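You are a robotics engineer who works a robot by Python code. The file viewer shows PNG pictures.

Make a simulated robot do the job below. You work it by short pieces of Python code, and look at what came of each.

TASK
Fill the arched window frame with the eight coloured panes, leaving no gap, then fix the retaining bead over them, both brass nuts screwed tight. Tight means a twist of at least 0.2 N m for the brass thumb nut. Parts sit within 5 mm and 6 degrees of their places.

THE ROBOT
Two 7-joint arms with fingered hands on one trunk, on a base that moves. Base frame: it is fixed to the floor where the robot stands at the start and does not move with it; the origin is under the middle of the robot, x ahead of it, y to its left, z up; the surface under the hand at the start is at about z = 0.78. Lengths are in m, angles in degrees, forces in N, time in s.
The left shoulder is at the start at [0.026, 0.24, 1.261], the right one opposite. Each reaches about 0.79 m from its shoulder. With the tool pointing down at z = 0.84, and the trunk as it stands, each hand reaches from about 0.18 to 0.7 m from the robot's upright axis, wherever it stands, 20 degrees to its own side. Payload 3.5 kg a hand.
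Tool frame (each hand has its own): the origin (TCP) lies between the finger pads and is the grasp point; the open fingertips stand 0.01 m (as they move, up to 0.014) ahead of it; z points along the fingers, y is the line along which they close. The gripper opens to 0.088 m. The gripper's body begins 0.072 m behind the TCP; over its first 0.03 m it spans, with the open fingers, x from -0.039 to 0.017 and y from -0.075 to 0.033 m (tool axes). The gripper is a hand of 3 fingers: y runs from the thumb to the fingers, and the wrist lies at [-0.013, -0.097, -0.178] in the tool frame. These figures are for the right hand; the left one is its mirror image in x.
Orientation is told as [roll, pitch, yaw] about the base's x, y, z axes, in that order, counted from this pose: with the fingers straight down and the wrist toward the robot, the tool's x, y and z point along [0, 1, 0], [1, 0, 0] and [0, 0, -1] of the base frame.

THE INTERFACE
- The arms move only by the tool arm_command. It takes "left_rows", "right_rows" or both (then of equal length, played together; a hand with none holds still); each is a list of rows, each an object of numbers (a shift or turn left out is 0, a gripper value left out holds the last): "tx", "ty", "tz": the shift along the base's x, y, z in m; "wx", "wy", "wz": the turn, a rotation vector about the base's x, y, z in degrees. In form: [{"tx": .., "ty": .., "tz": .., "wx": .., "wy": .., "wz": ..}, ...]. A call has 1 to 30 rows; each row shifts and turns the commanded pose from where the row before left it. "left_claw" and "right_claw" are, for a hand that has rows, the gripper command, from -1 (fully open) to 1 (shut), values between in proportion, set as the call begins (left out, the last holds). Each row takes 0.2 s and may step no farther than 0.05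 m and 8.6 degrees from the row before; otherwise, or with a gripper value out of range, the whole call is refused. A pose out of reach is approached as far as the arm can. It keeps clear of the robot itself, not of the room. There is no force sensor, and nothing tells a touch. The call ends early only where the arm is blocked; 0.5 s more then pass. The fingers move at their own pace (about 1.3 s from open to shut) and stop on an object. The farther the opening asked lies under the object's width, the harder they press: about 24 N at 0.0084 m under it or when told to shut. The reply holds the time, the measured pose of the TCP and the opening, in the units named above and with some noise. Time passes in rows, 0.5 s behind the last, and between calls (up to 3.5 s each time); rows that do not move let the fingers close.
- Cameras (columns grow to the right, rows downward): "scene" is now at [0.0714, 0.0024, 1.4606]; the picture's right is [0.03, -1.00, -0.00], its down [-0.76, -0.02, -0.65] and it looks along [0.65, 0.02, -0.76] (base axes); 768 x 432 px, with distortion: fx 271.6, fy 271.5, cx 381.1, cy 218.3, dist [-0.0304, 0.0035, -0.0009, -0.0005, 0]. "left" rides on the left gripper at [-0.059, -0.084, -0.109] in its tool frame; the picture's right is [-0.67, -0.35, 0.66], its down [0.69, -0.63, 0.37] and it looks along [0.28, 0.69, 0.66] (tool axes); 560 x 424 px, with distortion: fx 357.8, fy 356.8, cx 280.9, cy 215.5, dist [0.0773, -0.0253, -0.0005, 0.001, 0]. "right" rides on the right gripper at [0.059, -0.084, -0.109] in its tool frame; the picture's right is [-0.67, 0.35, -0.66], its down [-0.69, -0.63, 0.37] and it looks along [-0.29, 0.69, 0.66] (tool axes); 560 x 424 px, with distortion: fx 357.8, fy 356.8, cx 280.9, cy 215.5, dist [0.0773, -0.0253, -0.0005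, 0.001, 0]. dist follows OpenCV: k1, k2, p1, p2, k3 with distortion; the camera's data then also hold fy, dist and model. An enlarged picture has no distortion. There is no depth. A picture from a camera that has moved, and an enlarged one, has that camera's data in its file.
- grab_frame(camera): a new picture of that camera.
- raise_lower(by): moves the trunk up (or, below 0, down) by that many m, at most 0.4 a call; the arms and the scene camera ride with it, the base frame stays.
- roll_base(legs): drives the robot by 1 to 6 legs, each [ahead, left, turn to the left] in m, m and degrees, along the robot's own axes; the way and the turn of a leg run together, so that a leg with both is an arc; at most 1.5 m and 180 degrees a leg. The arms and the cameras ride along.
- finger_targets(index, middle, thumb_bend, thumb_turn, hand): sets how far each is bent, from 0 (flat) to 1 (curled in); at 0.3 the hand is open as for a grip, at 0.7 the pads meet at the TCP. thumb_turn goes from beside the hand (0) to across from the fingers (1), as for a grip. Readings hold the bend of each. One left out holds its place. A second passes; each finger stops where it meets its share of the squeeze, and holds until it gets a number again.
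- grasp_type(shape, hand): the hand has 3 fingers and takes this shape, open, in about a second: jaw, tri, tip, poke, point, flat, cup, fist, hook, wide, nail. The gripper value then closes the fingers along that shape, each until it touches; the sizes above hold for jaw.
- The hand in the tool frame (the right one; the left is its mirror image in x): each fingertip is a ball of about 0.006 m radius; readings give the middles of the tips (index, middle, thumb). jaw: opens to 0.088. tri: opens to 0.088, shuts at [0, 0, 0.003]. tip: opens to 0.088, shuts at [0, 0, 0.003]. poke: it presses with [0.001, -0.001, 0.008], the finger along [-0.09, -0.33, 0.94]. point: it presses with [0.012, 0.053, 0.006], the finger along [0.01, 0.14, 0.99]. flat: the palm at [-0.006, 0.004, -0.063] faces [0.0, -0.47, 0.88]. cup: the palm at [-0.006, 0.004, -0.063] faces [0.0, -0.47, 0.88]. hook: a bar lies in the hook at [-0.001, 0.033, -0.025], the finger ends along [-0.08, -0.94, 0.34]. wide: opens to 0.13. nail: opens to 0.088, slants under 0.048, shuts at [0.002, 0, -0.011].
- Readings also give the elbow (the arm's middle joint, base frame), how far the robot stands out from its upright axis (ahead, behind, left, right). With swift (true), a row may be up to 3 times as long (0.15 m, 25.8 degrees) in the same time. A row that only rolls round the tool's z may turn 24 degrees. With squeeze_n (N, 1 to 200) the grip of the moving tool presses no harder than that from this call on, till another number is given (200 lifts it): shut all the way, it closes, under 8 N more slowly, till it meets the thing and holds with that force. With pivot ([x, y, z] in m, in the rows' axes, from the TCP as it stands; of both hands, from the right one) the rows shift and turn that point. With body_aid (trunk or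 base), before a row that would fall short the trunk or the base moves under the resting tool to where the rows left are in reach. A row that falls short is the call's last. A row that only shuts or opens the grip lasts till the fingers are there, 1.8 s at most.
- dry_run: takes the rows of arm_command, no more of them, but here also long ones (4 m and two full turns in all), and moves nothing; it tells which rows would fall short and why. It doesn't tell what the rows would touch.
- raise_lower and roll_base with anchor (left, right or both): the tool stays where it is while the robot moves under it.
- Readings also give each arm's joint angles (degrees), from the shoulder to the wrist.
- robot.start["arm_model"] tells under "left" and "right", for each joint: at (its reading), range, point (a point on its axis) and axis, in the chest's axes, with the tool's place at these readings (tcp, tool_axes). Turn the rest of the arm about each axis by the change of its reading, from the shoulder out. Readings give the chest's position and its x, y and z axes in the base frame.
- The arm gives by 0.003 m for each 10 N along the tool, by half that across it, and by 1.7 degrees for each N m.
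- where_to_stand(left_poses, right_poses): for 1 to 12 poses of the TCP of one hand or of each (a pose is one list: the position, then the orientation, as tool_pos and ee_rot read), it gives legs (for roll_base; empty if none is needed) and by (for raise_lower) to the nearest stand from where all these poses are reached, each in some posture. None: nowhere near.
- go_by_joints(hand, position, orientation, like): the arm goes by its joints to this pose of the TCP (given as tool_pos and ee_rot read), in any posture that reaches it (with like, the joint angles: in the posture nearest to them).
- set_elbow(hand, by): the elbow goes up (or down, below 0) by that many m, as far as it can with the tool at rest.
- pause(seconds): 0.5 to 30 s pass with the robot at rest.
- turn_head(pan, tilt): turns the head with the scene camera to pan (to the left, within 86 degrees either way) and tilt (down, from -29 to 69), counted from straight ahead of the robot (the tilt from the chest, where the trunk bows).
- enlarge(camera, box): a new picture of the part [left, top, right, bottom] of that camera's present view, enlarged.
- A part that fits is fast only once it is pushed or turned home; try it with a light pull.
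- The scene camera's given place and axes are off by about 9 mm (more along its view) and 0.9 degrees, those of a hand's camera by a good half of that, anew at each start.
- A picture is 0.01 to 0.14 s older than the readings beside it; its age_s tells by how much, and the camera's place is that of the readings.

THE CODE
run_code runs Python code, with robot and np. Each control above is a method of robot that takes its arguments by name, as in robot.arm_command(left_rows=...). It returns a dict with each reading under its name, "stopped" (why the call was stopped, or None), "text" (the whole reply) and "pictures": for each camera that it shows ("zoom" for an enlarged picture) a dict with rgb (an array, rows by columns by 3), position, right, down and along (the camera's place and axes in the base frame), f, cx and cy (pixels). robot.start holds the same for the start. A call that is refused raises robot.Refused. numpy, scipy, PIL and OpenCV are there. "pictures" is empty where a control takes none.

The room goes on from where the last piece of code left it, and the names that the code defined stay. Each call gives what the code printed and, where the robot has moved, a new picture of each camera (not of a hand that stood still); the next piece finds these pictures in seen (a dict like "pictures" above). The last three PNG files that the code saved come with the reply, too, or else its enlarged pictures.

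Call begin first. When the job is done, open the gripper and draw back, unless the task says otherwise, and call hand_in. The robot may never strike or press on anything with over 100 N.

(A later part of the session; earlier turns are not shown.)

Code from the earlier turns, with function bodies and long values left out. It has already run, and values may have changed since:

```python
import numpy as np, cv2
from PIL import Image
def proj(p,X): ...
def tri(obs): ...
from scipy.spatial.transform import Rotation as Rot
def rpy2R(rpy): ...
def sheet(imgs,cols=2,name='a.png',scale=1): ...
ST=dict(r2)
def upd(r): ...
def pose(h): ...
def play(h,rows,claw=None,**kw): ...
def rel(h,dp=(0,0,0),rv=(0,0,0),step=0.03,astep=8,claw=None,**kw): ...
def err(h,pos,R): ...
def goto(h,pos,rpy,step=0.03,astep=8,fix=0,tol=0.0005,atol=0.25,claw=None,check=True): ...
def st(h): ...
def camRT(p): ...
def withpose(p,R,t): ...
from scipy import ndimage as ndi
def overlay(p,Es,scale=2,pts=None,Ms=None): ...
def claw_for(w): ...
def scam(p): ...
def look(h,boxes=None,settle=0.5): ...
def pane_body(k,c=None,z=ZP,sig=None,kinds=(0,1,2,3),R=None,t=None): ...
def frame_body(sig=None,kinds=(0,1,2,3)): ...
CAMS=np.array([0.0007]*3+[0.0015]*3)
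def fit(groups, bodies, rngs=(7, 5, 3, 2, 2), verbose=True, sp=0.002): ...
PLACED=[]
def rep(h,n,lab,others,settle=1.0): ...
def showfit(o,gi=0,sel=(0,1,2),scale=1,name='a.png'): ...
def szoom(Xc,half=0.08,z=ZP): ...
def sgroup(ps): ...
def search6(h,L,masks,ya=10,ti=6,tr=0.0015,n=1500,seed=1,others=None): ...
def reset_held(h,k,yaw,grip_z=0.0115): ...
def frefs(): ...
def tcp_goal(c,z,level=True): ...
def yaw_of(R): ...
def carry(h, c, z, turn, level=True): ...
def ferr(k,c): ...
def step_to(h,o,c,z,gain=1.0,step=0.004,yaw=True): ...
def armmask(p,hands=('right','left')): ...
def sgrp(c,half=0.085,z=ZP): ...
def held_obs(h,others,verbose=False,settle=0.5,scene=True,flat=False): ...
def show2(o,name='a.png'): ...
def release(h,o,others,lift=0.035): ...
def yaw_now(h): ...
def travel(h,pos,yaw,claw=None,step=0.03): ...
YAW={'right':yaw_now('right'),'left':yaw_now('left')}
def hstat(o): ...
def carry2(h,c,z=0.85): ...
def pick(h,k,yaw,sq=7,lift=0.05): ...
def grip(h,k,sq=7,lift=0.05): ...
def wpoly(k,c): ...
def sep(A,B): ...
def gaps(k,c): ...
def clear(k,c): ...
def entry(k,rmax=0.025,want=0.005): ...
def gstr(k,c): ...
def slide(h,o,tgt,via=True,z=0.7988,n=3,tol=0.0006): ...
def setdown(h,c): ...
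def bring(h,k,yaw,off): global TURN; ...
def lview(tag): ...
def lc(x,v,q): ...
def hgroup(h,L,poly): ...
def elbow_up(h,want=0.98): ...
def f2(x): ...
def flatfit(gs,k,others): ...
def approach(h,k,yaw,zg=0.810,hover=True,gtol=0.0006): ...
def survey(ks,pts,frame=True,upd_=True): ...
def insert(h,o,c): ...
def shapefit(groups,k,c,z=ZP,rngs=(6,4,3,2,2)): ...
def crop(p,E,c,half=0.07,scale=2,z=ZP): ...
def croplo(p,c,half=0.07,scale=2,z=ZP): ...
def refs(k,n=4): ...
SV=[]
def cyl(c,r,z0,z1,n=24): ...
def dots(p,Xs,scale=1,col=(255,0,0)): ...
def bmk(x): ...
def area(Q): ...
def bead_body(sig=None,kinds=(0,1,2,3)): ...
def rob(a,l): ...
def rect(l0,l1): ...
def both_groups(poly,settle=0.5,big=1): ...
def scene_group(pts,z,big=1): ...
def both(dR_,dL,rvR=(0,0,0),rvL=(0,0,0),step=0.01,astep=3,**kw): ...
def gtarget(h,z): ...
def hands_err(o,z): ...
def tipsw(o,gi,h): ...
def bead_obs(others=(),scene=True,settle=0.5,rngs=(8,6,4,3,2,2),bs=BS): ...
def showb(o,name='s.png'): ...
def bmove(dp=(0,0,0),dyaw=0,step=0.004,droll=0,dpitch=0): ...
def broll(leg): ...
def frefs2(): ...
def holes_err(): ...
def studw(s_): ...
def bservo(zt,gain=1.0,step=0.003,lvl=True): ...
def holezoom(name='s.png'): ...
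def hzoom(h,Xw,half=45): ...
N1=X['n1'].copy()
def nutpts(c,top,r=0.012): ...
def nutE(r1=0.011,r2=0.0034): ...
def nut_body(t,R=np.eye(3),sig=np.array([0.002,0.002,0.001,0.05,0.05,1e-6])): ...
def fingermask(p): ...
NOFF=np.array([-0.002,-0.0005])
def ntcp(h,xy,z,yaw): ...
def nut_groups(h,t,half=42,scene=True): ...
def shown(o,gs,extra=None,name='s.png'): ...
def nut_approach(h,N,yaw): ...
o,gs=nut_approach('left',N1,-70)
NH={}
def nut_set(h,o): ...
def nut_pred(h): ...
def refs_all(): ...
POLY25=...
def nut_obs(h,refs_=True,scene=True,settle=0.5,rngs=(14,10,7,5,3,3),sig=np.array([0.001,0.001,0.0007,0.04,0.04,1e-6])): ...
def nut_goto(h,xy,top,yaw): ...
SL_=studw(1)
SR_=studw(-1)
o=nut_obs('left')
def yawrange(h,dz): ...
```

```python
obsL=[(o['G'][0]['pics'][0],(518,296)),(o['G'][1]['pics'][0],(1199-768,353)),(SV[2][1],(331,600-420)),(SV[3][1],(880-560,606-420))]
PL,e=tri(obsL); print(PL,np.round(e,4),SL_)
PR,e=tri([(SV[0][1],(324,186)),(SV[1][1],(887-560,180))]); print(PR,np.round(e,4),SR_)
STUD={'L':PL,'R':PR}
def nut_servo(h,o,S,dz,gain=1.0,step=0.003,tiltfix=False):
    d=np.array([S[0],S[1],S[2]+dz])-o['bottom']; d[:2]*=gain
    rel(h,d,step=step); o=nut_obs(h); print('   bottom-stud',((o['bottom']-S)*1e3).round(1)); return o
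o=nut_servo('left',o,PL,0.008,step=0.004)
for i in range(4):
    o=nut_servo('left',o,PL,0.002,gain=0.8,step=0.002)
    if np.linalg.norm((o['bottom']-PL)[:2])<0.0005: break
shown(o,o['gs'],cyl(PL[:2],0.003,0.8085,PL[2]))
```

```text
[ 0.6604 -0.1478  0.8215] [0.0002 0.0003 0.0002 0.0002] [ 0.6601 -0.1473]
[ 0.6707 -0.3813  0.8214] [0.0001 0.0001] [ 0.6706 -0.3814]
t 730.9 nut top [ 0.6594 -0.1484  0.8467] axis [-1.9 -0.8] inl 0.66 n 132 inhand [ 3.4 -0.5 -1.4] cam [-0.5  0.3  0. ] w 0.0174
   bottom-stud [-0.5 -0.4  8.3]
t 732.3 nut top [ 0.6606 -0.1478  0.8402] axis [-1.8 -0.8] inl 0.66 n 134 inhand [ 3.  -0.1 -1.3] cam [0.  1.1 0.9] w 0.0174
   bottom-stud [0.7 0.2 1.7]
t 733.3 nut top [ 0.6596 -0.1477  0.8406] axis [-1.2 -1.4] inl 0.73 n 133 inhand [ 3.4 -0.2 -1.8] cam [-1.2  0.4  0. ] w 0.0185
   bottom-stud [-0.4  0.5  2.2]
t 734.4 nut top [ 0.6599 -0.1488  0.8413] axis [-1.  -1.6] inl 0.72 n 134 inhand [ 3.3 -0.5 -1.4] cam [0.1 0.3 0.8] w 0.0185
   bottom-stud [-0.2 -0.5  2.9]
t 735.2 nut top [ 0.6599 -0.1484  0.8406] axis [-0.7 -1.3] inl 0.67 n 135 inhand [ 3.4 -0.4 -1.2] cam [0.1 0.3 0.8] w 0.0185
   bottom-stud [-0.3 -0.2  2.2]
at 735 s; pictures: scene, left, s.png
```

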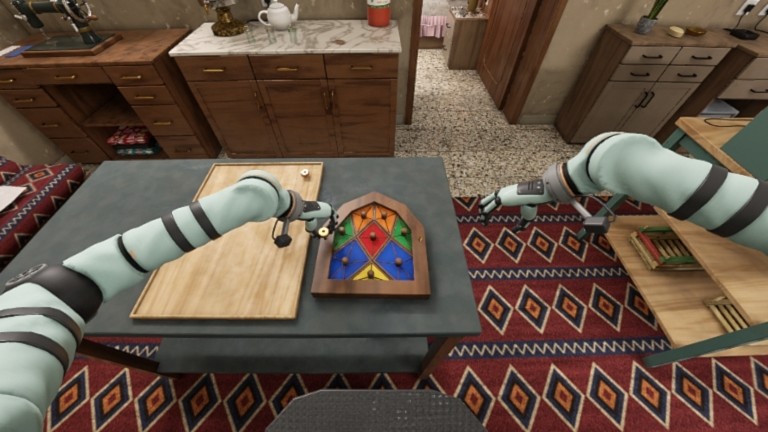

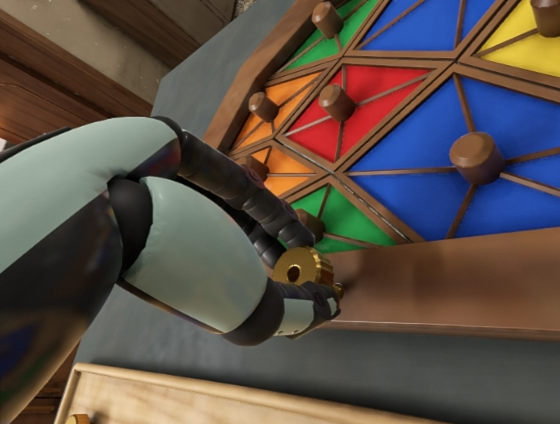

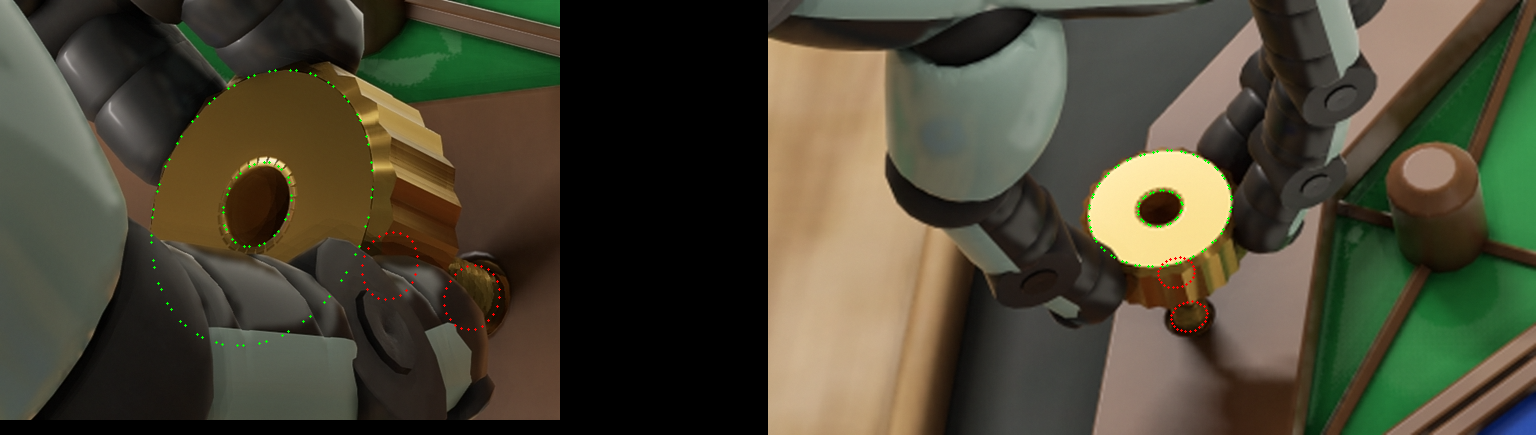

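```python
for i in range(3):
    e=o['bottom']-PL; rel('left',(-e[0]*0.5,-e[1]*0.5,-0.0016),step=0.001); o=nut_obs('left'); print('   bottom-stud',((o['bottom']-PL)*1e3).round(1),'tcp z',o['G'][0]['pos'][2].round(4))
shown(o,o['gs'],cyl(PL[:2],0.003,0.8085,PL[2]))
```

```text
t 736.2 nut top [ 0.6605 -0.1482  0.8388] axis [-0.7 -2.1] inl 0.72 n 133 inhand [ 2.6  0.6 -1.6] cam [-0.1  0.3  0.4] w 0.0192
   bottom-stud [0.3 0.2 0.4] tcp z 0.8372
t 737.3 nut top [ 0.6596 -0.1481  0.8375] axis [-0.2 -1.8] inl 0.73 n 132 inhand [ 3.1 -0.3 -1.3] cam [-0.2  0.8 -0.1] w 0.0182
   bottom-stud [-0.7  0.2 -0.9] tcp z 0.8362
t 738.6 nut top [ 0.6602 -0.1479  0.834 ] axis [-0.2 -1.3] inl 0.75 n 133 inhand [ 3.1 -0.5 -1.2] cam [-0.3  1.2  0.5] w 0.0177
   bottom-stud [-0.2  0.3 -4.5] tcp z 0.8328
at 739 s; pictures: scene, left, s.png
```

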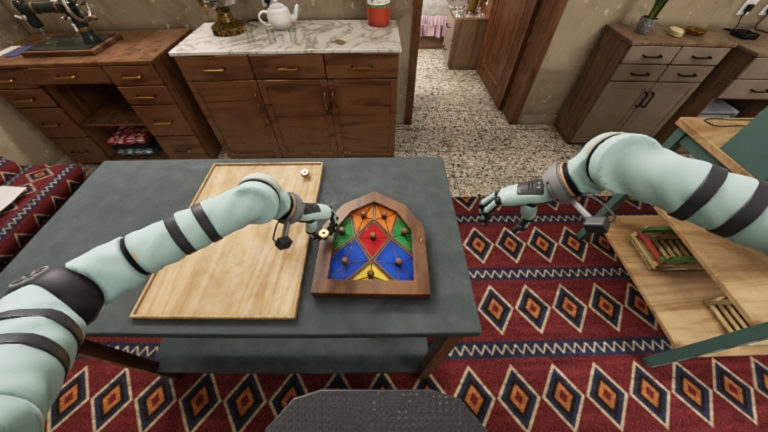

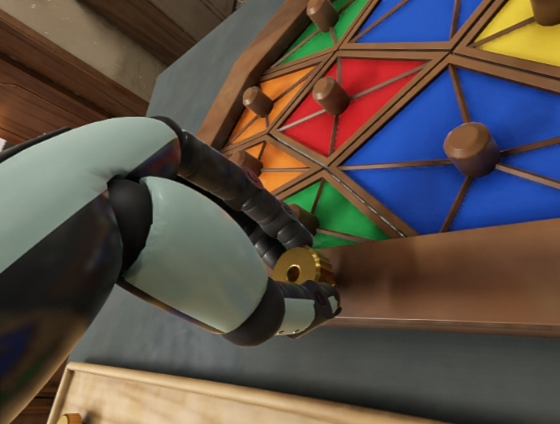

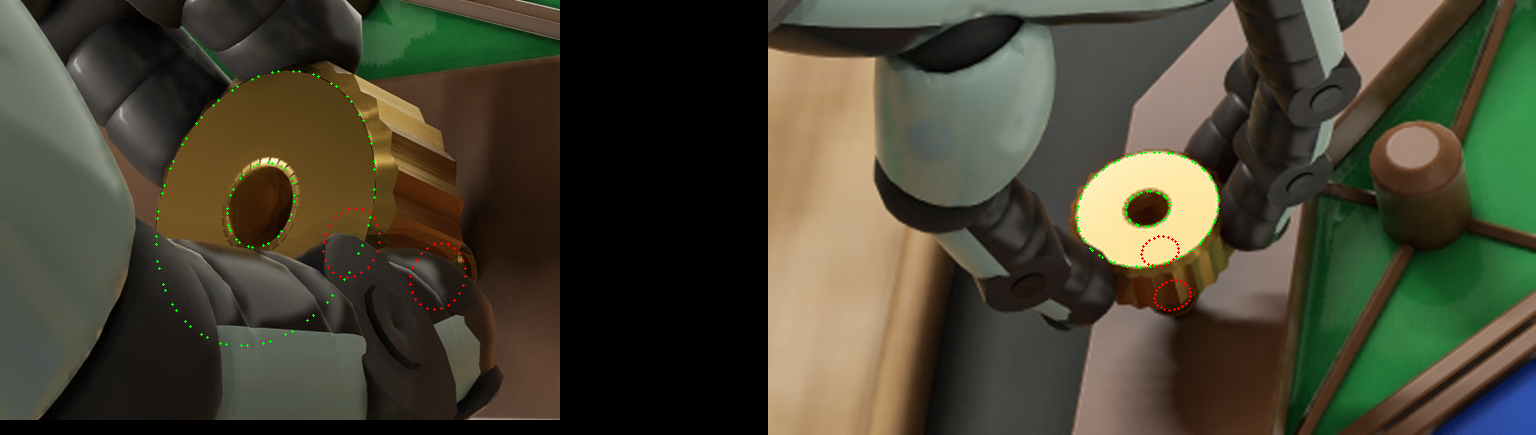

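```python
for i in range(4):
    z0=o['bottom'][2]; t0=o['G'][0]['pos'][2]
    e=o['bottom']-PL; rel('left',(-e[0]*0.3,-e[1]*0.3,-0.0012),step=0.0007); o=nut_obs('left'); print('   bottom-stud',((o['bottom']-PL)*1e3).round(1),'tcp z',o['G'][0]['pos'][2].round(4))
    if i>0 and z0-o['bottom'][2]<0.0004 and zprev-z0<0.0008: break
    zprev=z0
shown(o,o['gs'],cyl(PL[:2],0.003,0.8085,PL[2]))
```

```text
t 739.7 nut top [ 0.6609 -0.1473  0.8339] axis [ 0.4 -0.3] inl 0.71 n 137 inhand [ 4.4 -1.1 -1.1] cam [-1.   0.7  0.8] w 0.0177
   bottom-stud [ 0.3  0.5 -4.6] tcp z 0.8327
t 740.8 nut top [ 0.6608 -0.1473  0.8321] axis [-0.7 -0.5] inl 0.69 n 134 inhand [ 3.3 -0.4 -0.5] cam [-0.7  0.  -0.2] w 0.0175
   bottom-stud [ 0.6  0.6 -6.4] tcp z 0.8315
t 741.8 nut top [ 0.6607 -0.1481  0.8314] axis [-0.9 -0.7] inl 0.72 n 134 inhand [ 4.4 -0.4 -0.7] cam [-0.   0.7  0.8] w 0.0175
   bottom-stud [ 0.6 -0.1 -7.1] tcp z 0.8306
t 743.2 nut top [ 0.6608 -0.148   0.8294] axis [-0.8 -0.8] inl 0.67 n 126 inhand [ 4.5 -0.7 -0.7] cam [-0.9  1.4 -0.1] w 0.0158
   bottom-stud [ 0.6  0.  -9. ] tcp z 0.8287
at 743 s; pictures: scene, left, s.png
```

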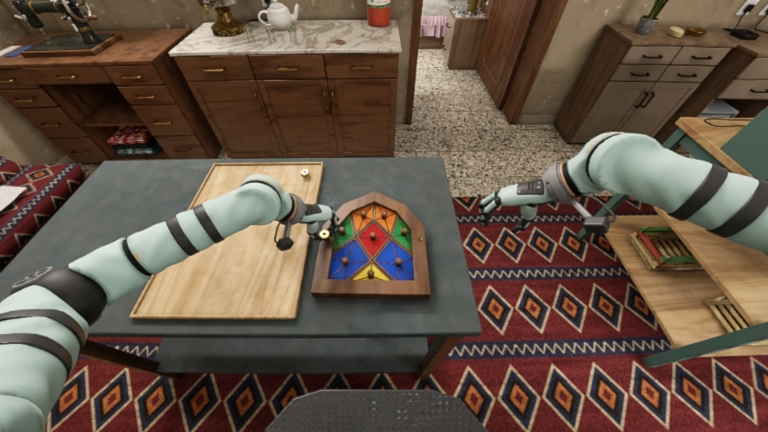

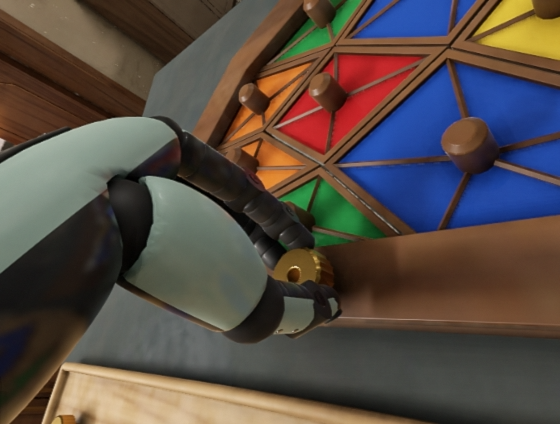

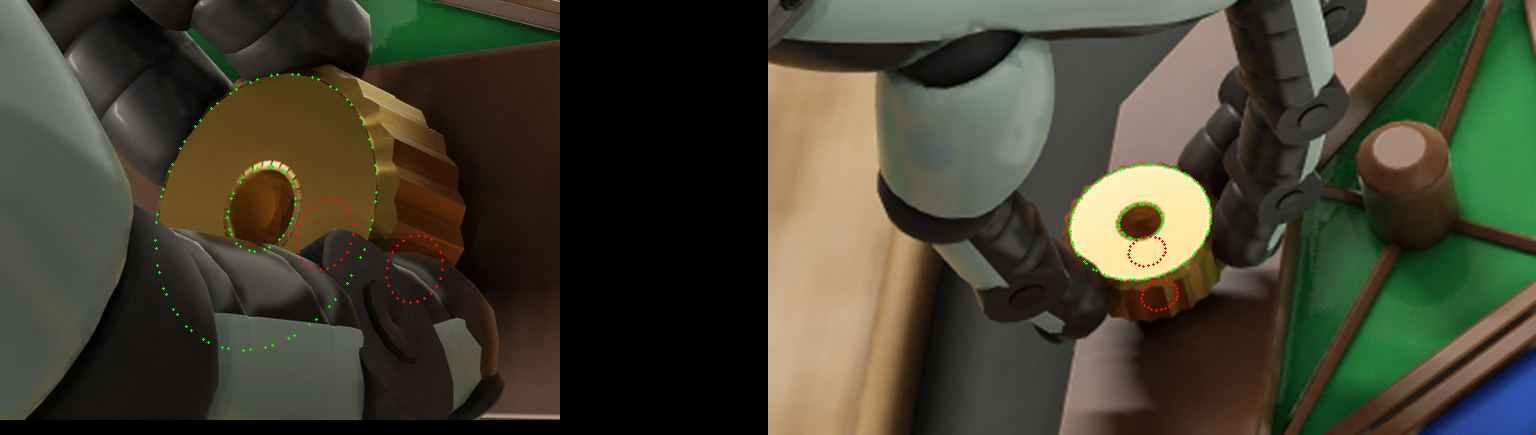

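```python
print(NH, NOFF, YAW, st('left'))
```

```text
left t 743.2 [0.6586, -0.1528, 0.8288] [0.4, 0.2, -50.2] w 0.0158 el [0.3902, 0.1224, 1.0234] q [49.2, 48.9, -50.9, 97.7, 80.3, -60.6, 12.9]
{'R': array([[ 0.9457,  0.3249, -0.0131],
       [ 0.3249, -0.9457,  0.0005],
       [-0.0122, -0.0048, -0.9999]]), 't': array([ 0.0045, -0.0007, -0.0007])} [-0.002  -0.0005] {'right': 70, 'left': -50} None
at 743 s; pictures: none, as the robot has not moved
```

```python
o=nut_obs('left'); print('bottom-stud',((o['bottom']-PL)*1e3).round(1))
shown(o,o['gs'])
s=szoom(PL[:2],0.06,0.82); q=hzoom('left',PL,90)
sheet([s['rgb'],q['rgb']],2,'t.png')
```

```text
t 743.7 nut top [ 0.6609 -0.148   0.8294] axis [-0.9 -1. ] inl 0.69 n 123 inhand [ 4.6 -0.7 -0.7] cam [-0.9  1.4 -0.1] w 0.0158
bottom-stud [ 0.7  0.1 -9.1]
at 744 s; pictures: scene, s.png, t.png
```

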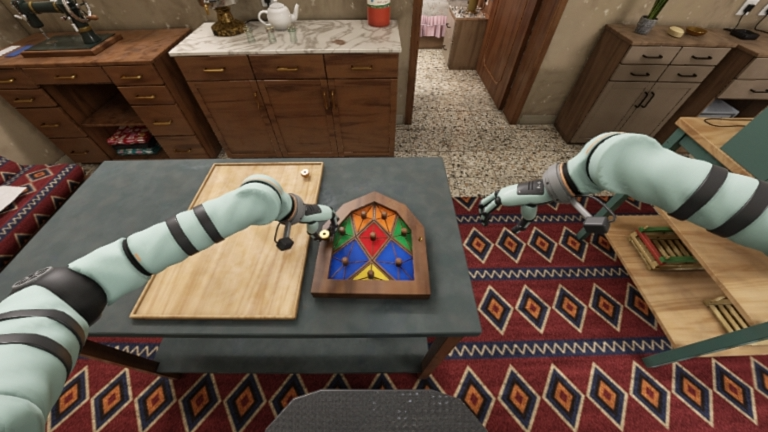

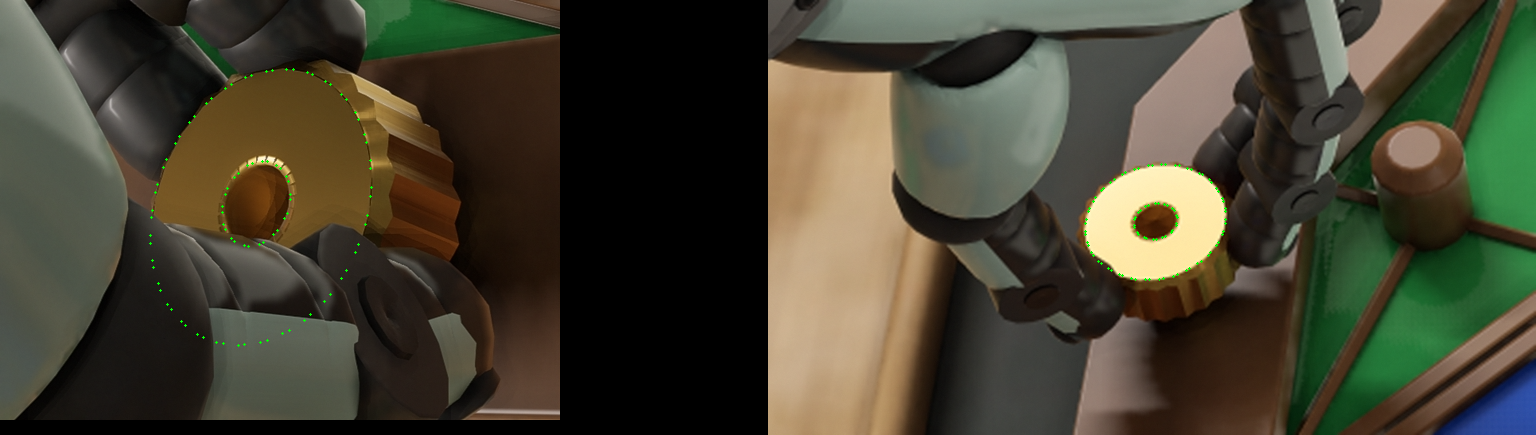

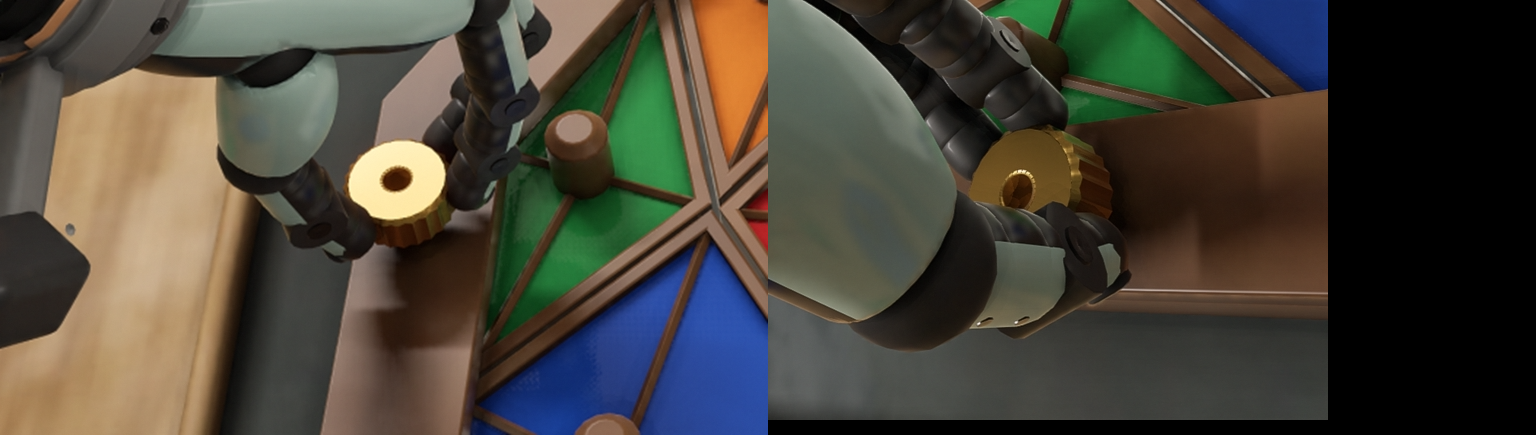

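```python
for dz in (-0.010,-0.011):
    o=nut_servo('left',o,PL,dz,gain=0.5); print('   tcp',o['G'][0]['pos'].round(4),pose('left')[0])
shown(o,o['gs'])
```

```text
t 744.6 nut top [ 0.6608 -0.148   0.8294] axis [-0.9 -0.7] inl 0.75 n 126 inhand [ 4.9 -0.6 -0.9] cam [-0.9  1.4 -0.2] w 0.0157
   bottom-stud [ 0.6  0.  -9.1]
   tcp [ 0.6574 -0.1516  0.8285] [ 0.6582 -0.153   0.8286]
t 745.4 nut top [ 0.661  -0.148   0.8289] axis [-0.7 -0.6] inl 0.66 n 126 inhand [ 5.3 -0.4 -1.5] cam [-0.2  0.9 -0.1] w 0.0156
   bottom-stud [ 0.8 -0.  -9.5]
   tcp [ 0.6572 -0.1517  0.8274] [ 0.6573 -0.1527  0.8275]
at 745 s; pictures: scene, s.png
```

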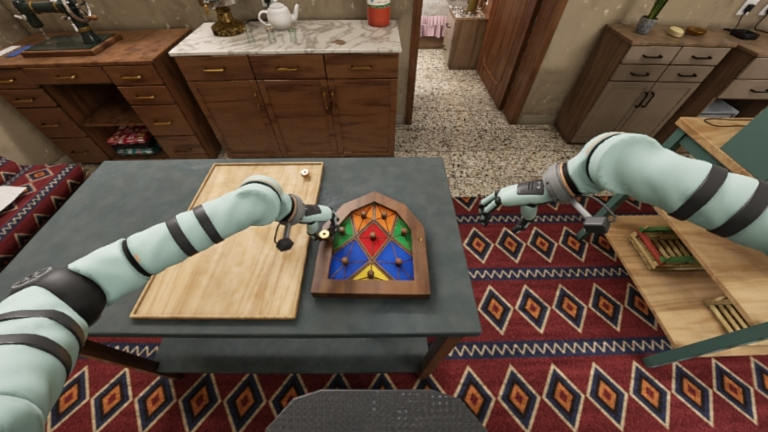

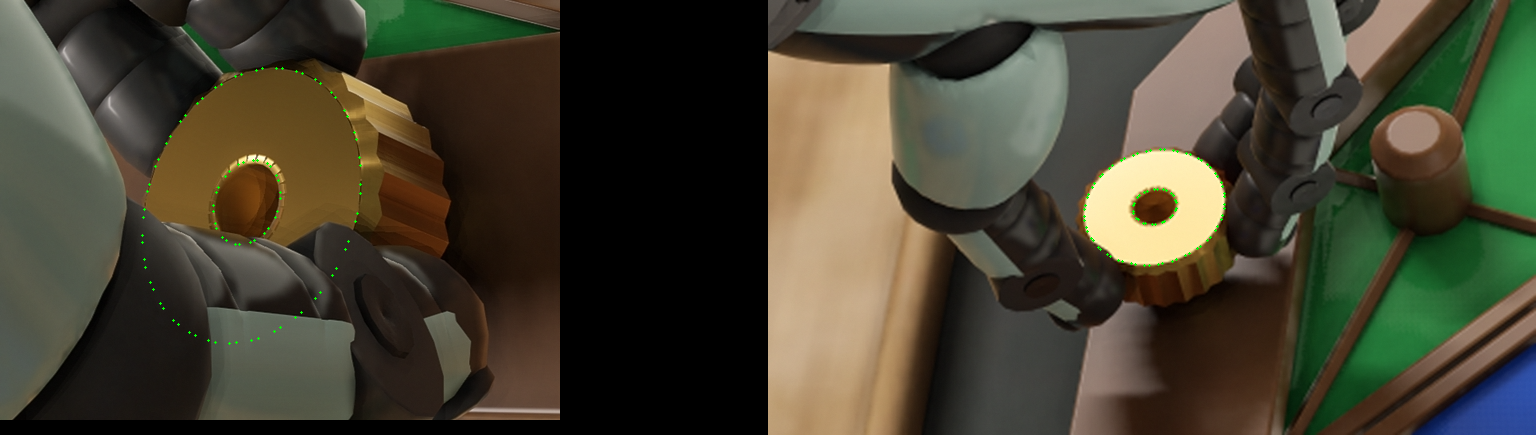

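```python
def twist(h,o,ang,dz=0.0,axis=None,astep=7.5,**kw):
    A=o['B']['nut']['t'][:2] if axis is None else np.array(axis[:2])
    pv=[*(A-o['G'][0]['pos'][:2]).astype(float),0.0]
    r=rel(h,[0,0,dz],[0,0,ang],astep=astep,pivot=[float(v) for v in pv],**kw); YAW[h]=YAW[h]+ang
    return r
r=twist('left',o,-45,-0.0002); st('left')
o=nut_obs('left'); print('bottom-stud',((o['bottom']-PL)*1e3).round(1))
shown(o,o['gs'])
```

```text
left t 746.9 [0.6559, -0.1476, 0.8275] [0.6, -0.1, -95.4] w 0.0155 el [0.4257, 0.0902, 1.029] q [56.0, 42.4, -50.2, 76.9, 120.7, -82.3, -44.4]
t 747.4 nut top [ 0.6606 -0.148   0.8296] axis [-2.   0.4] inl 0.58 n 124 inhand [ 4.8  0.6 -1.9] cam [-0.1  0.6  0.6] w 0.018
bottom-stud [ 0.7 -0.3 -8.8]
at 747 s; pictures: scene, left, s.png
```

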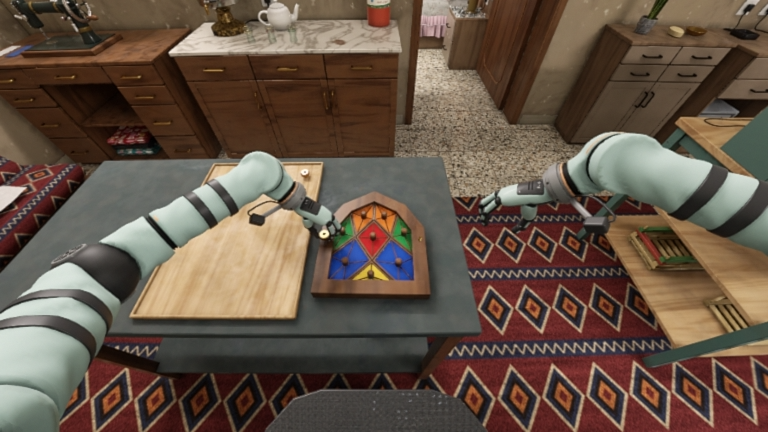

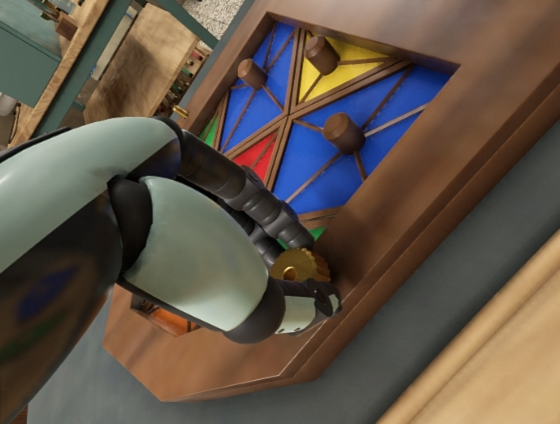

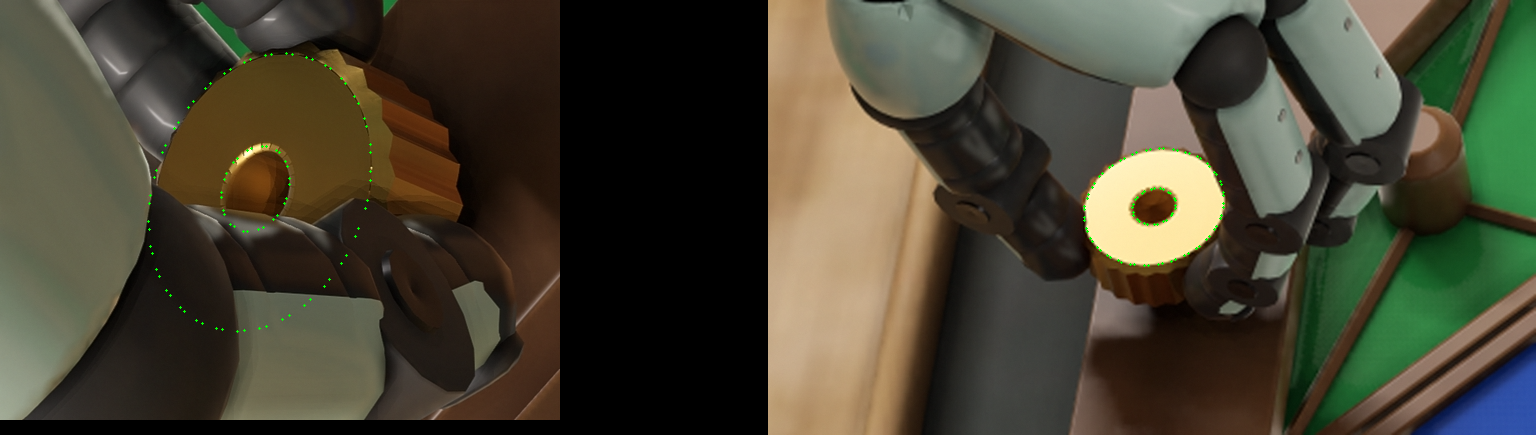

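```python
def nutz(S,z0=0.828,verbose=True):
    g=scene_group([(np.array(S[:2])+[0,-0.04*np.sign(S[1]+0.265)],0.09)],0.805)
    o1=fit([g],refs_all(),verbose=False,rngs=(5,3,2,2)); G=o1['G'][0]
    s=szoom(S[:2],0.035,0.822); Rq,tq=camRT(s); s=withpose(s,G['dR']@Rq,g['pivot']+G['dR']@(tq-g['pivot'])+G['d'][:3])
    gs=[dict(pics=[s],masks=[fingermask(s)],pivot=np.array(S),sig=np.array([1e-6]*6))]
    o=fit(gs,[nut_body([S[0],S[1],z0],sig=np.array([0.001,0.001,0.005,0.03,0.03,1e-6]))],rngs=(12,8,5,3,3),verbose=False)
    b=o['B']['nut']; c=np.array(s['position']); d=b['t']-c
    # point on the view ray nearest to the stud axis
    k=((np.array(S[:2])-c[:2])@d[:2])/(d[:2]@d[:2]); X=c+k*d
    # knurl profile
    az=np.arctan2(-d[1],-d[0]); th=az+np.radians(np.arange(-75,75.1,0.5)); prof=[]
    im=s['rgb'].astype(float).sum(2)
    for dz in np.arange(0.003,0.0091,0.001):
        uv=proj(s,np.stack([X[0]+0.0122*np.cos(th),X[1]+0.0122*np.sin(th),np.full(len(th),X[2]-dz)],1)); prof.append(ndi.map_coordinates(im,[uv[:,1],uv[:,0]],order=1))
    out=dict(X=X,s=s,th=np.degrees(th),prof=np.mean(prof,0),inl=b['inl'],n=b['n'],E=b['E'])
    if verbose: print('  nutz t=%.1f top z %.5f  lateral %s inl %.2f n %d'%(ST['time'],X[2],((X[:2]-S[:2])*1e3).round(2),b['inl'],b['n']))
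    return out
a=nutz(PL); a2=nutz(PL)
s=a['s']; uv=proj(s,a['X'][None])[0]; x,y=int(uv[0]),int(uv[1])
Image.fromarray(cv2.resize(s['rgb'][y-110:y+140,x-150:x+150],None,fx=3,fy=3,interpolation=cv2.INTER_CUBIC)).save('t.png')
print(np.c_[a['th'],a['prof']][::4].round(0).tolist())
```

```text
nutz t=747.4 top z 0.82926  lateral [ 0.05 -0.12] inl 0.71 n 80
  nutz t=747.4 top z 0.82926  lateral [ 0.06 -0.13] inl 0.72 n 81
[[-231.0, 129.0], [-229.0, 147.0], [-227.0, 156.0], [-225.0, 157.0], [-223.0, 150.0], [-221.0, 146.0], [-219.0, 143.0], [-217.0, 140.0], [-215.0, 140.0], [-213.0, 142.0], [-211.0, 133.0], [-209.0, 110.0], [-207.0, 100.0], [-205.0, 96.0], [-203.0, 97.0], [-201.0, 104.0], [-199.0, 113.0], [-197.0, 124.0], [-195.0, 130.0], [-193.0, 98.0], [-191.0, 67.0], [-189.0, 68.0], [-187.0, 70.0], [-185.0, 74.0], [-183.0, 86.0], [-181.0, 98.0], [-179.0, 97.0], [-177.0, 85.0], [-175.0, 66.0], [-173.0, 66.0], [-171.0, 68.0], [-169.0, 69.0], [-167.0, 70.0], [-165.0, 66.0], [-163.0, 62.0], [-161.0, 66.0], [-159.0, 69.0], [-157.0, 59.0], [-155.0, 53.0], [-153.0, 57.0], [-151.0, 67.0], [-149.0, 76.0], [-147.0, 93.0], [-145.0, 106.0], [-143.0, 111.0], [-141.0, 115.0], [-139.0, 117.0], [-137.0, 126.0], [-135.0, 126.0], [-133.0, 127.0], [-131.0, 122.0], [-129.0, 120.0], [-127.0, 121.0], [-125.0, 126.0], [-123.0, 140.0], [-121.0, 155.0], [-119.0, 175.0], [-117.0, 189.0], [-115.0, 198.0], [-113.0, 165.0], [-111.0, 120.0], [-109.0, 107.0], [-107.0, 110.0], [-105.0, 105.0], [-103.0, 99.0], [-101.0, 96.0], [-99.0, 94.0], [-97.0, 89.0], [-95.0, 87.0], [-93.0, 83.0], [-91.0, 82.0], [-89.0, 79.0], [-87.0, 80.0], [-85.0, 79.0], [-83.0, 80.0], [-81.0, 81.0]]
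at 747 s; pictures: t.png
```

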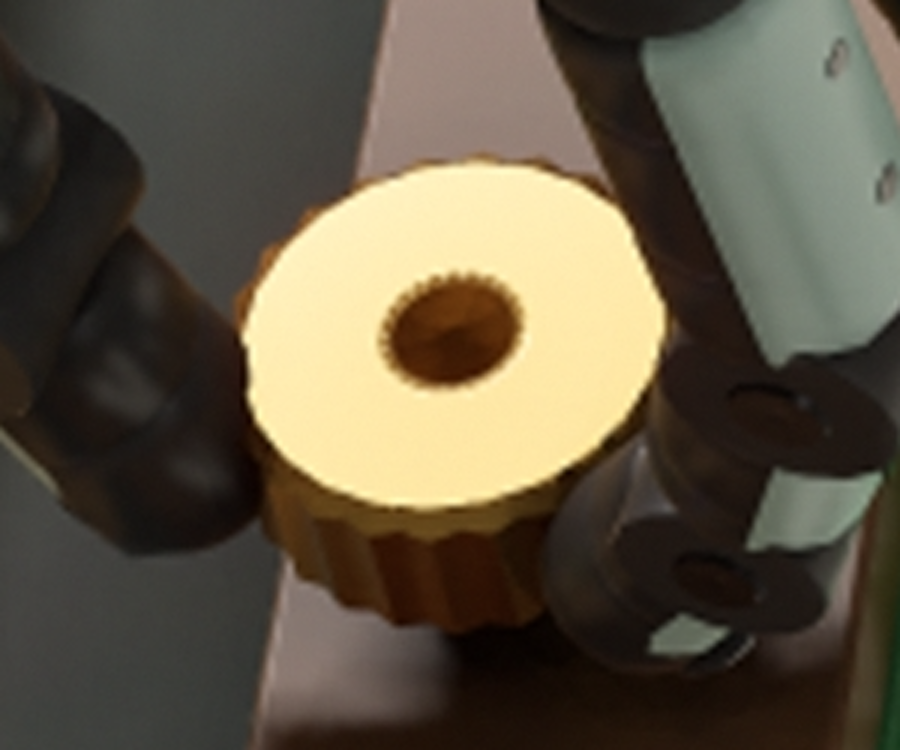

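```python
print(robot.dry_run(left_rows=[{'wz':-10.0}]*18)['text'][:400])
for k in range(2):
    r=twist('left',o,-45,-0.0003,axis=PL); st('left')
    o=nut_obs('left',scene=False); a=nutz(PL); print('   tcp',o['G'][0]['pos'].round(4))
    if r['stopped']: break
sheet([a['s']['rgb'],o['gs'][0]['pics'][0]['rgb']],2,'t.png')
```

```text
every row is in reach
left fingertips at the last pose, as now bent (base frame): [[0.661, -0.136, 0.823], [0.647, -0.133, 0.823], [0.655, -0.164, 0.824]]
left t 748.9 [0.6563, -0.1449, 0.8261] [0.5, -0.3, -140.5] w 0.0189 el [0.4722, 0.0146, 1.0497] q [67.6, 29.3, -54.7, 50.7, 140.5, -120.3, -72.7]
t 749.4 nut top [ 0.6597 -0.1486  0.8285] axis [-0.7  1.7] inl 0.46 n 63 inhand [ 6.1 -0.2 -1.9] cam [-0.5  0.7  0.5] w 0.0186
  nutz t=749.4 top z 0.82937  lateral [ 0.19 -0.44] inl 1.00 n 10
   tcp [ 0.6556 -0.1441  0.8266]
left t 750.8 [0.6611, -0.142, 0.826] [0.3, -0.1, 174.9] w 0.0185 el [0.4915, -0.0633, 1.0672] q [75.5, 16.7, -60.0, 34.1, 143.6, -149.2, -96.0]
t 751.3 nut top [ 0.6596 -0.1478  0.8289] axis [0.1 1.5] inl 0.65 n 51 inhand [ 6.6  0.8 -2.5] cam [-0.1  0.6  0.5] w 0.0185
  nutz t=751.3 top z 0.82898  lateral [ 0.13 -0.29] inl 0.68 n 60
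   tcp [ 0.661  -0.1413  0.8264]
at 751 s; pictures: scene, left, t.png
```

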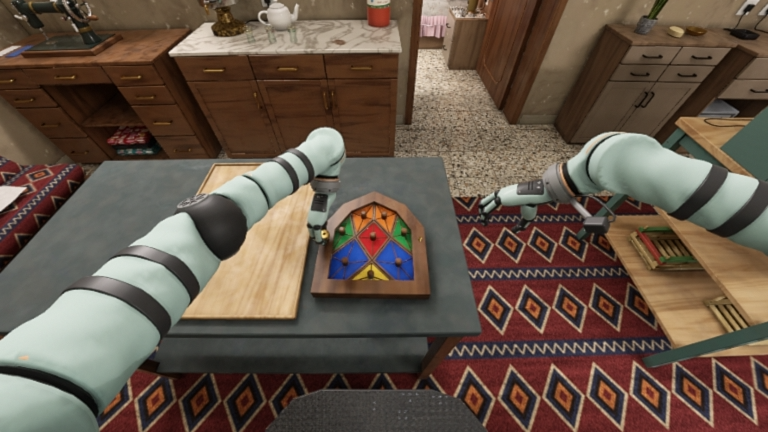

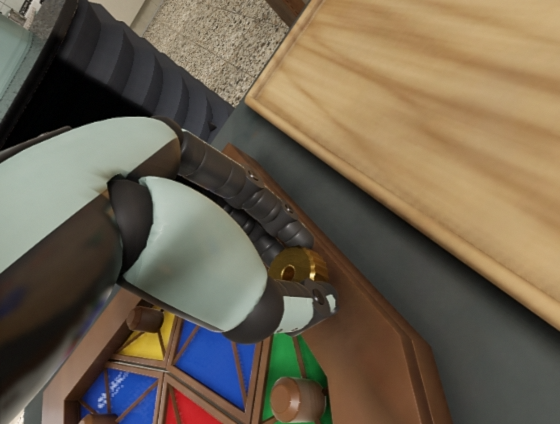

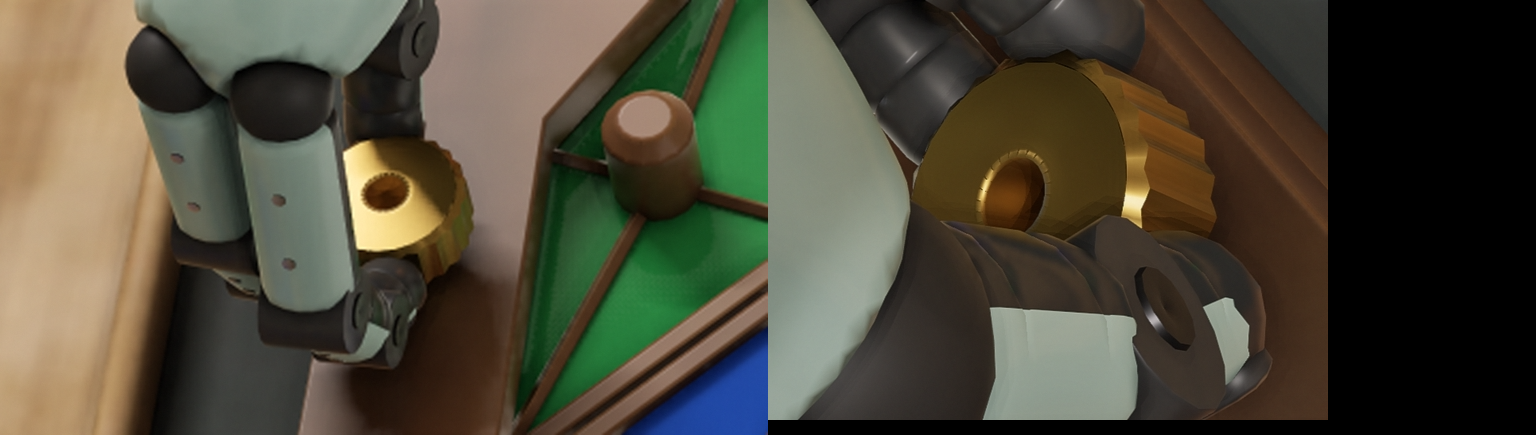

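```python
def letgo(h,w=0.037):
    play(h,[{'tz':0.0}]*3,claw=1,squeeze_n=2)
    play(h,[{'tz':0.0}]*2,claw=claw_for(w)); 
letgo('left'); st('left')
a=nutz(PL)
rel('left',[0,0,0.02],step=0.007); st('left')
a=nutz(PL)
print(robot.dry_run(left_rows=[{'wz':10.0}]*28)['text'][:400])
q=hzoom('left',PL,70)
sheet([a['s']['rgb'],q['rgb']],2,'t.png')
```

```text
left t 753.9 [0.6615, -0.1441, 0.8262] [0.1, 0.1, 174.9] w 0.0358 el [0.4915, -0.0615, 1.0673] q [75.5, 16.6, -60.1, 34.1, 143.4, -149.1, -96.0]
  nutz t=753.9 top z 0.82895  lateral [ 0.09 -0.21] inl 0.69 n 59
left t 754.9 [0.6611, -0.1424, 0.8456] [0.1, 0.1, 174.7] w 0.0361 el [0.4961, -0.0472, 1.0757] q [76.8, 19.5, -62.3, 39.0, 149.9, -151.5, -90.8]
  nutz t=754.9 top z 0.82913  lateral [ 0.13 -0.3 ] inl 0.62 n 55
every row is in reach
left fingertips at the last pose, as now bent (base frame): [[0.664, -0.117, 0.842], [0.649, -0.119, 0.843], [0.663, -0.167, 0.843]]
at 755 s; pictures: scene, left, t.png
```

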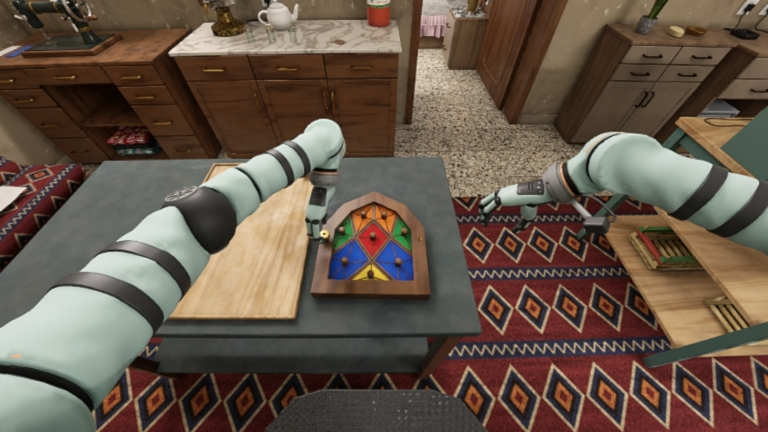

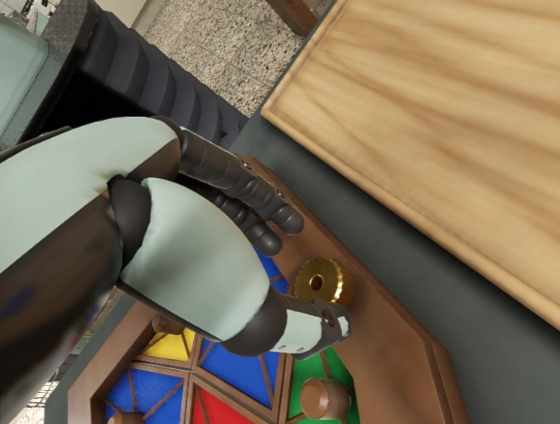

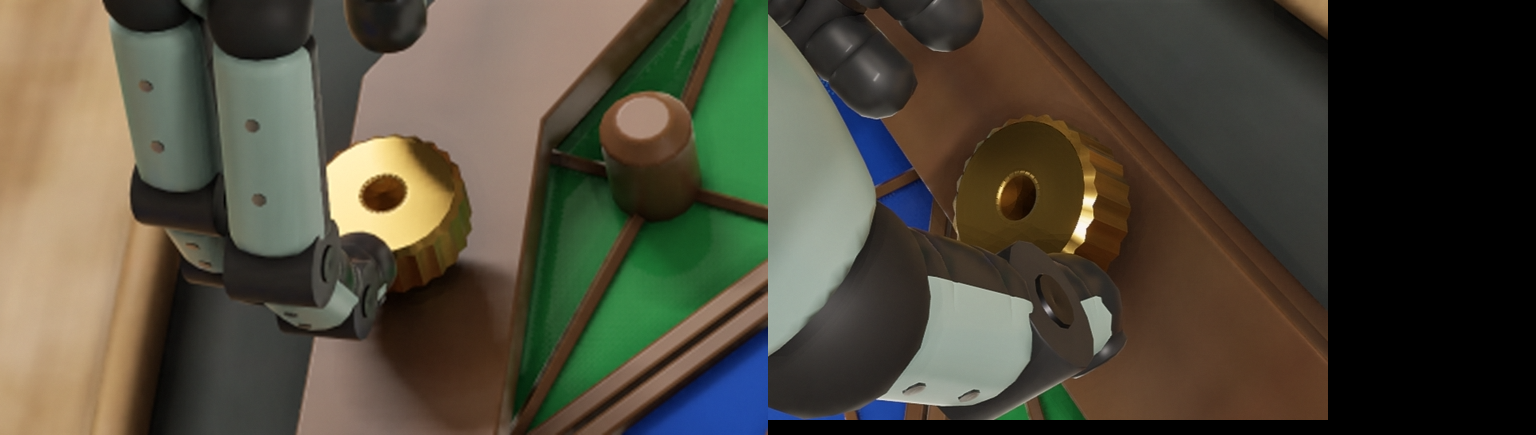

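```python
def regrip_pos(h,S,top,yaw,w=0.037,dzg=-0.0022):
    N=np.array([S[0],S[1],top])
    travel(h,ntcp(h,N[:2],top+0.017,yaw),yaw,claw=claw_for(w))
    for it in range(7):
        upd(robot.pause(seconds=0.5)); gs=nut_groups(h,N,scene=False)
        o=fit(gs,[nut_body(N,sig=None)],rngs=(14,10,7,5,3,3),verbose=False); G=o['G'][0]
        d=ntcp(h,N[:2],top+dzg,yaw)-G['pos']; print('  ',it,'inl %.2f'%o['B']['nut']['inl'],(d*1e3).round(1),(G['d'][:3]*1e3).round(1))
        if np.linalg.norm(d[:2])<0.001 and abs(d[2])<0.001 or it==6: break
        if d[2]<-0.012: rel(h,d*[1,1,0.6],step=0.005)
        elif d[2]<-0.004: rel(h,d,step=0.003)
        else: rel(h,d*0.8)
    o['gs']=gs
    return o
YAW['left']=-185
o=regrip_pos('left',PL,0.829,45); st('left')
shown(o,o['gs'])
```

```text
0 inl 0.52 [  0.2   0.3 -20.2] [-0.5  1.4 -0.3]
   1 inl 0.44 [-0.1  0.1 -7. ] [0.1 0.6 0.1]
   2 inl 0.63 [-0.2 -0.9 -0.6] [ 0.3  0.4 -0.2]
left t 764.3 [0.6621, -0.1483, 0.8276] [0.3, -0.1, 44.8] w 0.0361 el [0.4113, 0.0236, 0.9656] q [48.9, 26.3, -48.6, 96.5, 62.4, -136.2, 145.0]
at 764 s; pictures: scene, left, s.png
```

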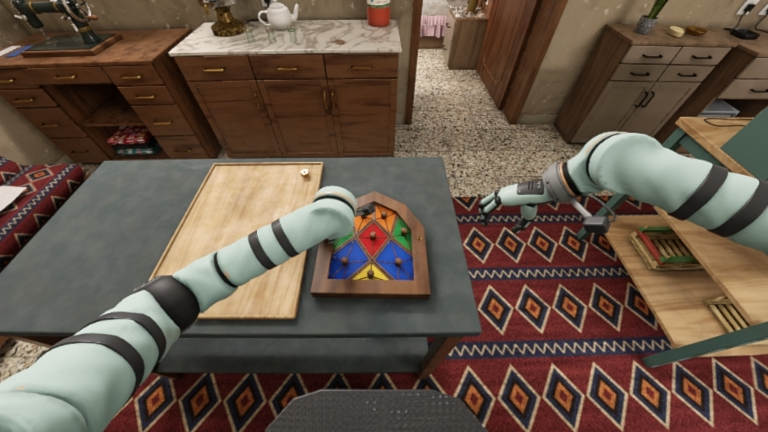

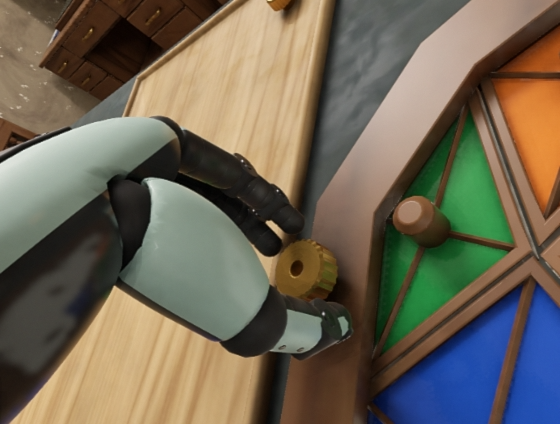

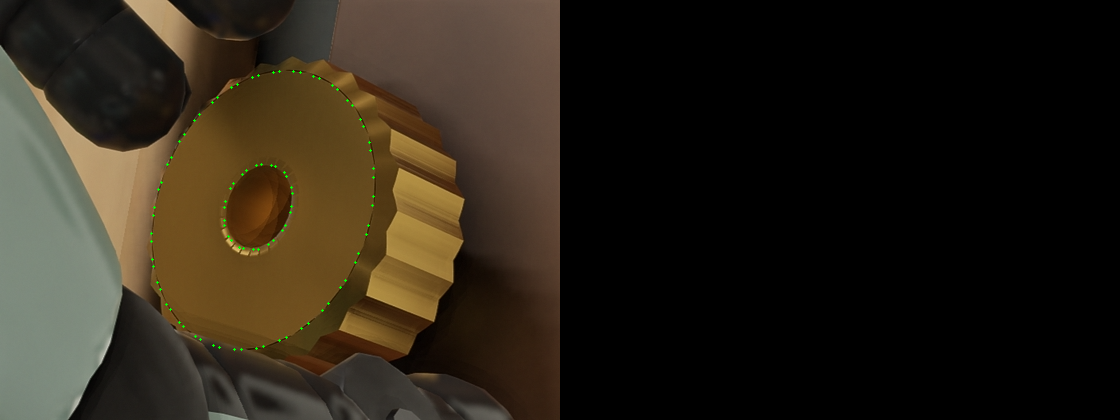

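```python
def tcp_on_nut(h,S,top):
    N=np.array([S[0],S[1],top]); gs=nut_groups(h,N,scene=False)
    o=fit(gs,[nut_body(N,sig=None)],rngs=(14,10,7,5,3,3),verbose=False); o['gs']=gs; return o
def arc(h,S,P,top,ang,dzg=-0.0022,gain=0.7,astep=7.5,**kw):
    y0=YAW[h]; n=int(np.ceil(abs(ang)/astep)); e=(ntcp(h,S[:2],top+dzg,y0)-P)*gain; e=np.clip(e,-0.002,0.002)
    dp,rv=err(h,P,rpy2R([0,0,y0])); rows=[]
    for i in range(n):
        d=ntcp(h,S[:2],0,y0+ang*(i+1)/n)-ntcp(h,S[:2],0,y0+ang*i/n)+e/n+[0,0,ang/n/360*0.001]
        rows.append(dict(tx=float(d[0]),ty=float(d[1]),tz=float(d[2]),wx=float(0.6*rv[0]/n),wy=float(0.6*rv[1]/n),wz=float(ang/n)))
    r=play(h,rows,**kw); YAW[h]=y0+ang
    return r
def stroke(h,S,top,total,seg=45,**kw):
    done=0; o=tcp_on_nut(h,S,top)
    while done<total-1e-6:
        a=min(seg,total-done); r=arc(h,S,o['G'][0]['pos'],top,-a,**kw); done+=a; top-=a/360*0.001
        o=tcp_on_nut(h,S,top); e=o['G'][0]['pos']-ntcp(h,S[:2],top-0.0022,YAW[h])
        print('  yaw',YAW[h],np.round(ST[h+'_ee_rot'],1),'err',(e*1e3).round(1),'inl %.2f'%o['B']['nut']['inl'],'w',ST[h+'_gripper_width'],'elz',ST[h+'_elbow'][2])
        if r['stopped']: break
    return o,top
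play('left',[{'tz':0.0}]*4,claw=1,squeeze_n=7); play('left',[{'tz':0.0}]*3); st('left')
o,top=stroke('left',PL,0.829,225)
a=nutz(PL)
sheet([a['s']['rgb'],o['gs'][0]['pics'][0]['rgb']],2,'t.png')
```

```text
left t 767.2 [0.6621, -0.1483, 0.8276] [0.3, -0.1, 44.8] w 0.0182 el [0.4113, 0.0236, 0.9656] q [48.9, 26.3, -48.6, 96.5, 62.4, -136.2, 145.0]
  yaw 0 [ 0.4  0.  -0.5] err [-0.4  0.9 -0.7] inl 0.62 w 0.0195 elz 1.0145
  yaw -45 [  0.2   0.4 -45.2] err [-1.2 -0.1  0.6] inl 0.56 w 0.0166 elz 1.0578
  yaw -90 [ -0.1  -0.4 -90. ] err [0.1 0.7 0.7] inl 0.35 w 0.0167 elz 1.0506
  yaw -135 [  -0.2   -0.2 -135. ] err [-0.9  0.7 -0.6] inl 0.38 w 0.0165 elz 1.0611
  yaw -180 [  0.2   0.2 179.9] err [ 0.4  0.2 -0.8] inl 0.54 w 0.0182 elz 1.0717
  nutz t=774.9 top z 0.82842  lateral [ 0.14 -0.32] inl 0.78 n 36
at 775 s; pictures: scene, left, t.png
```

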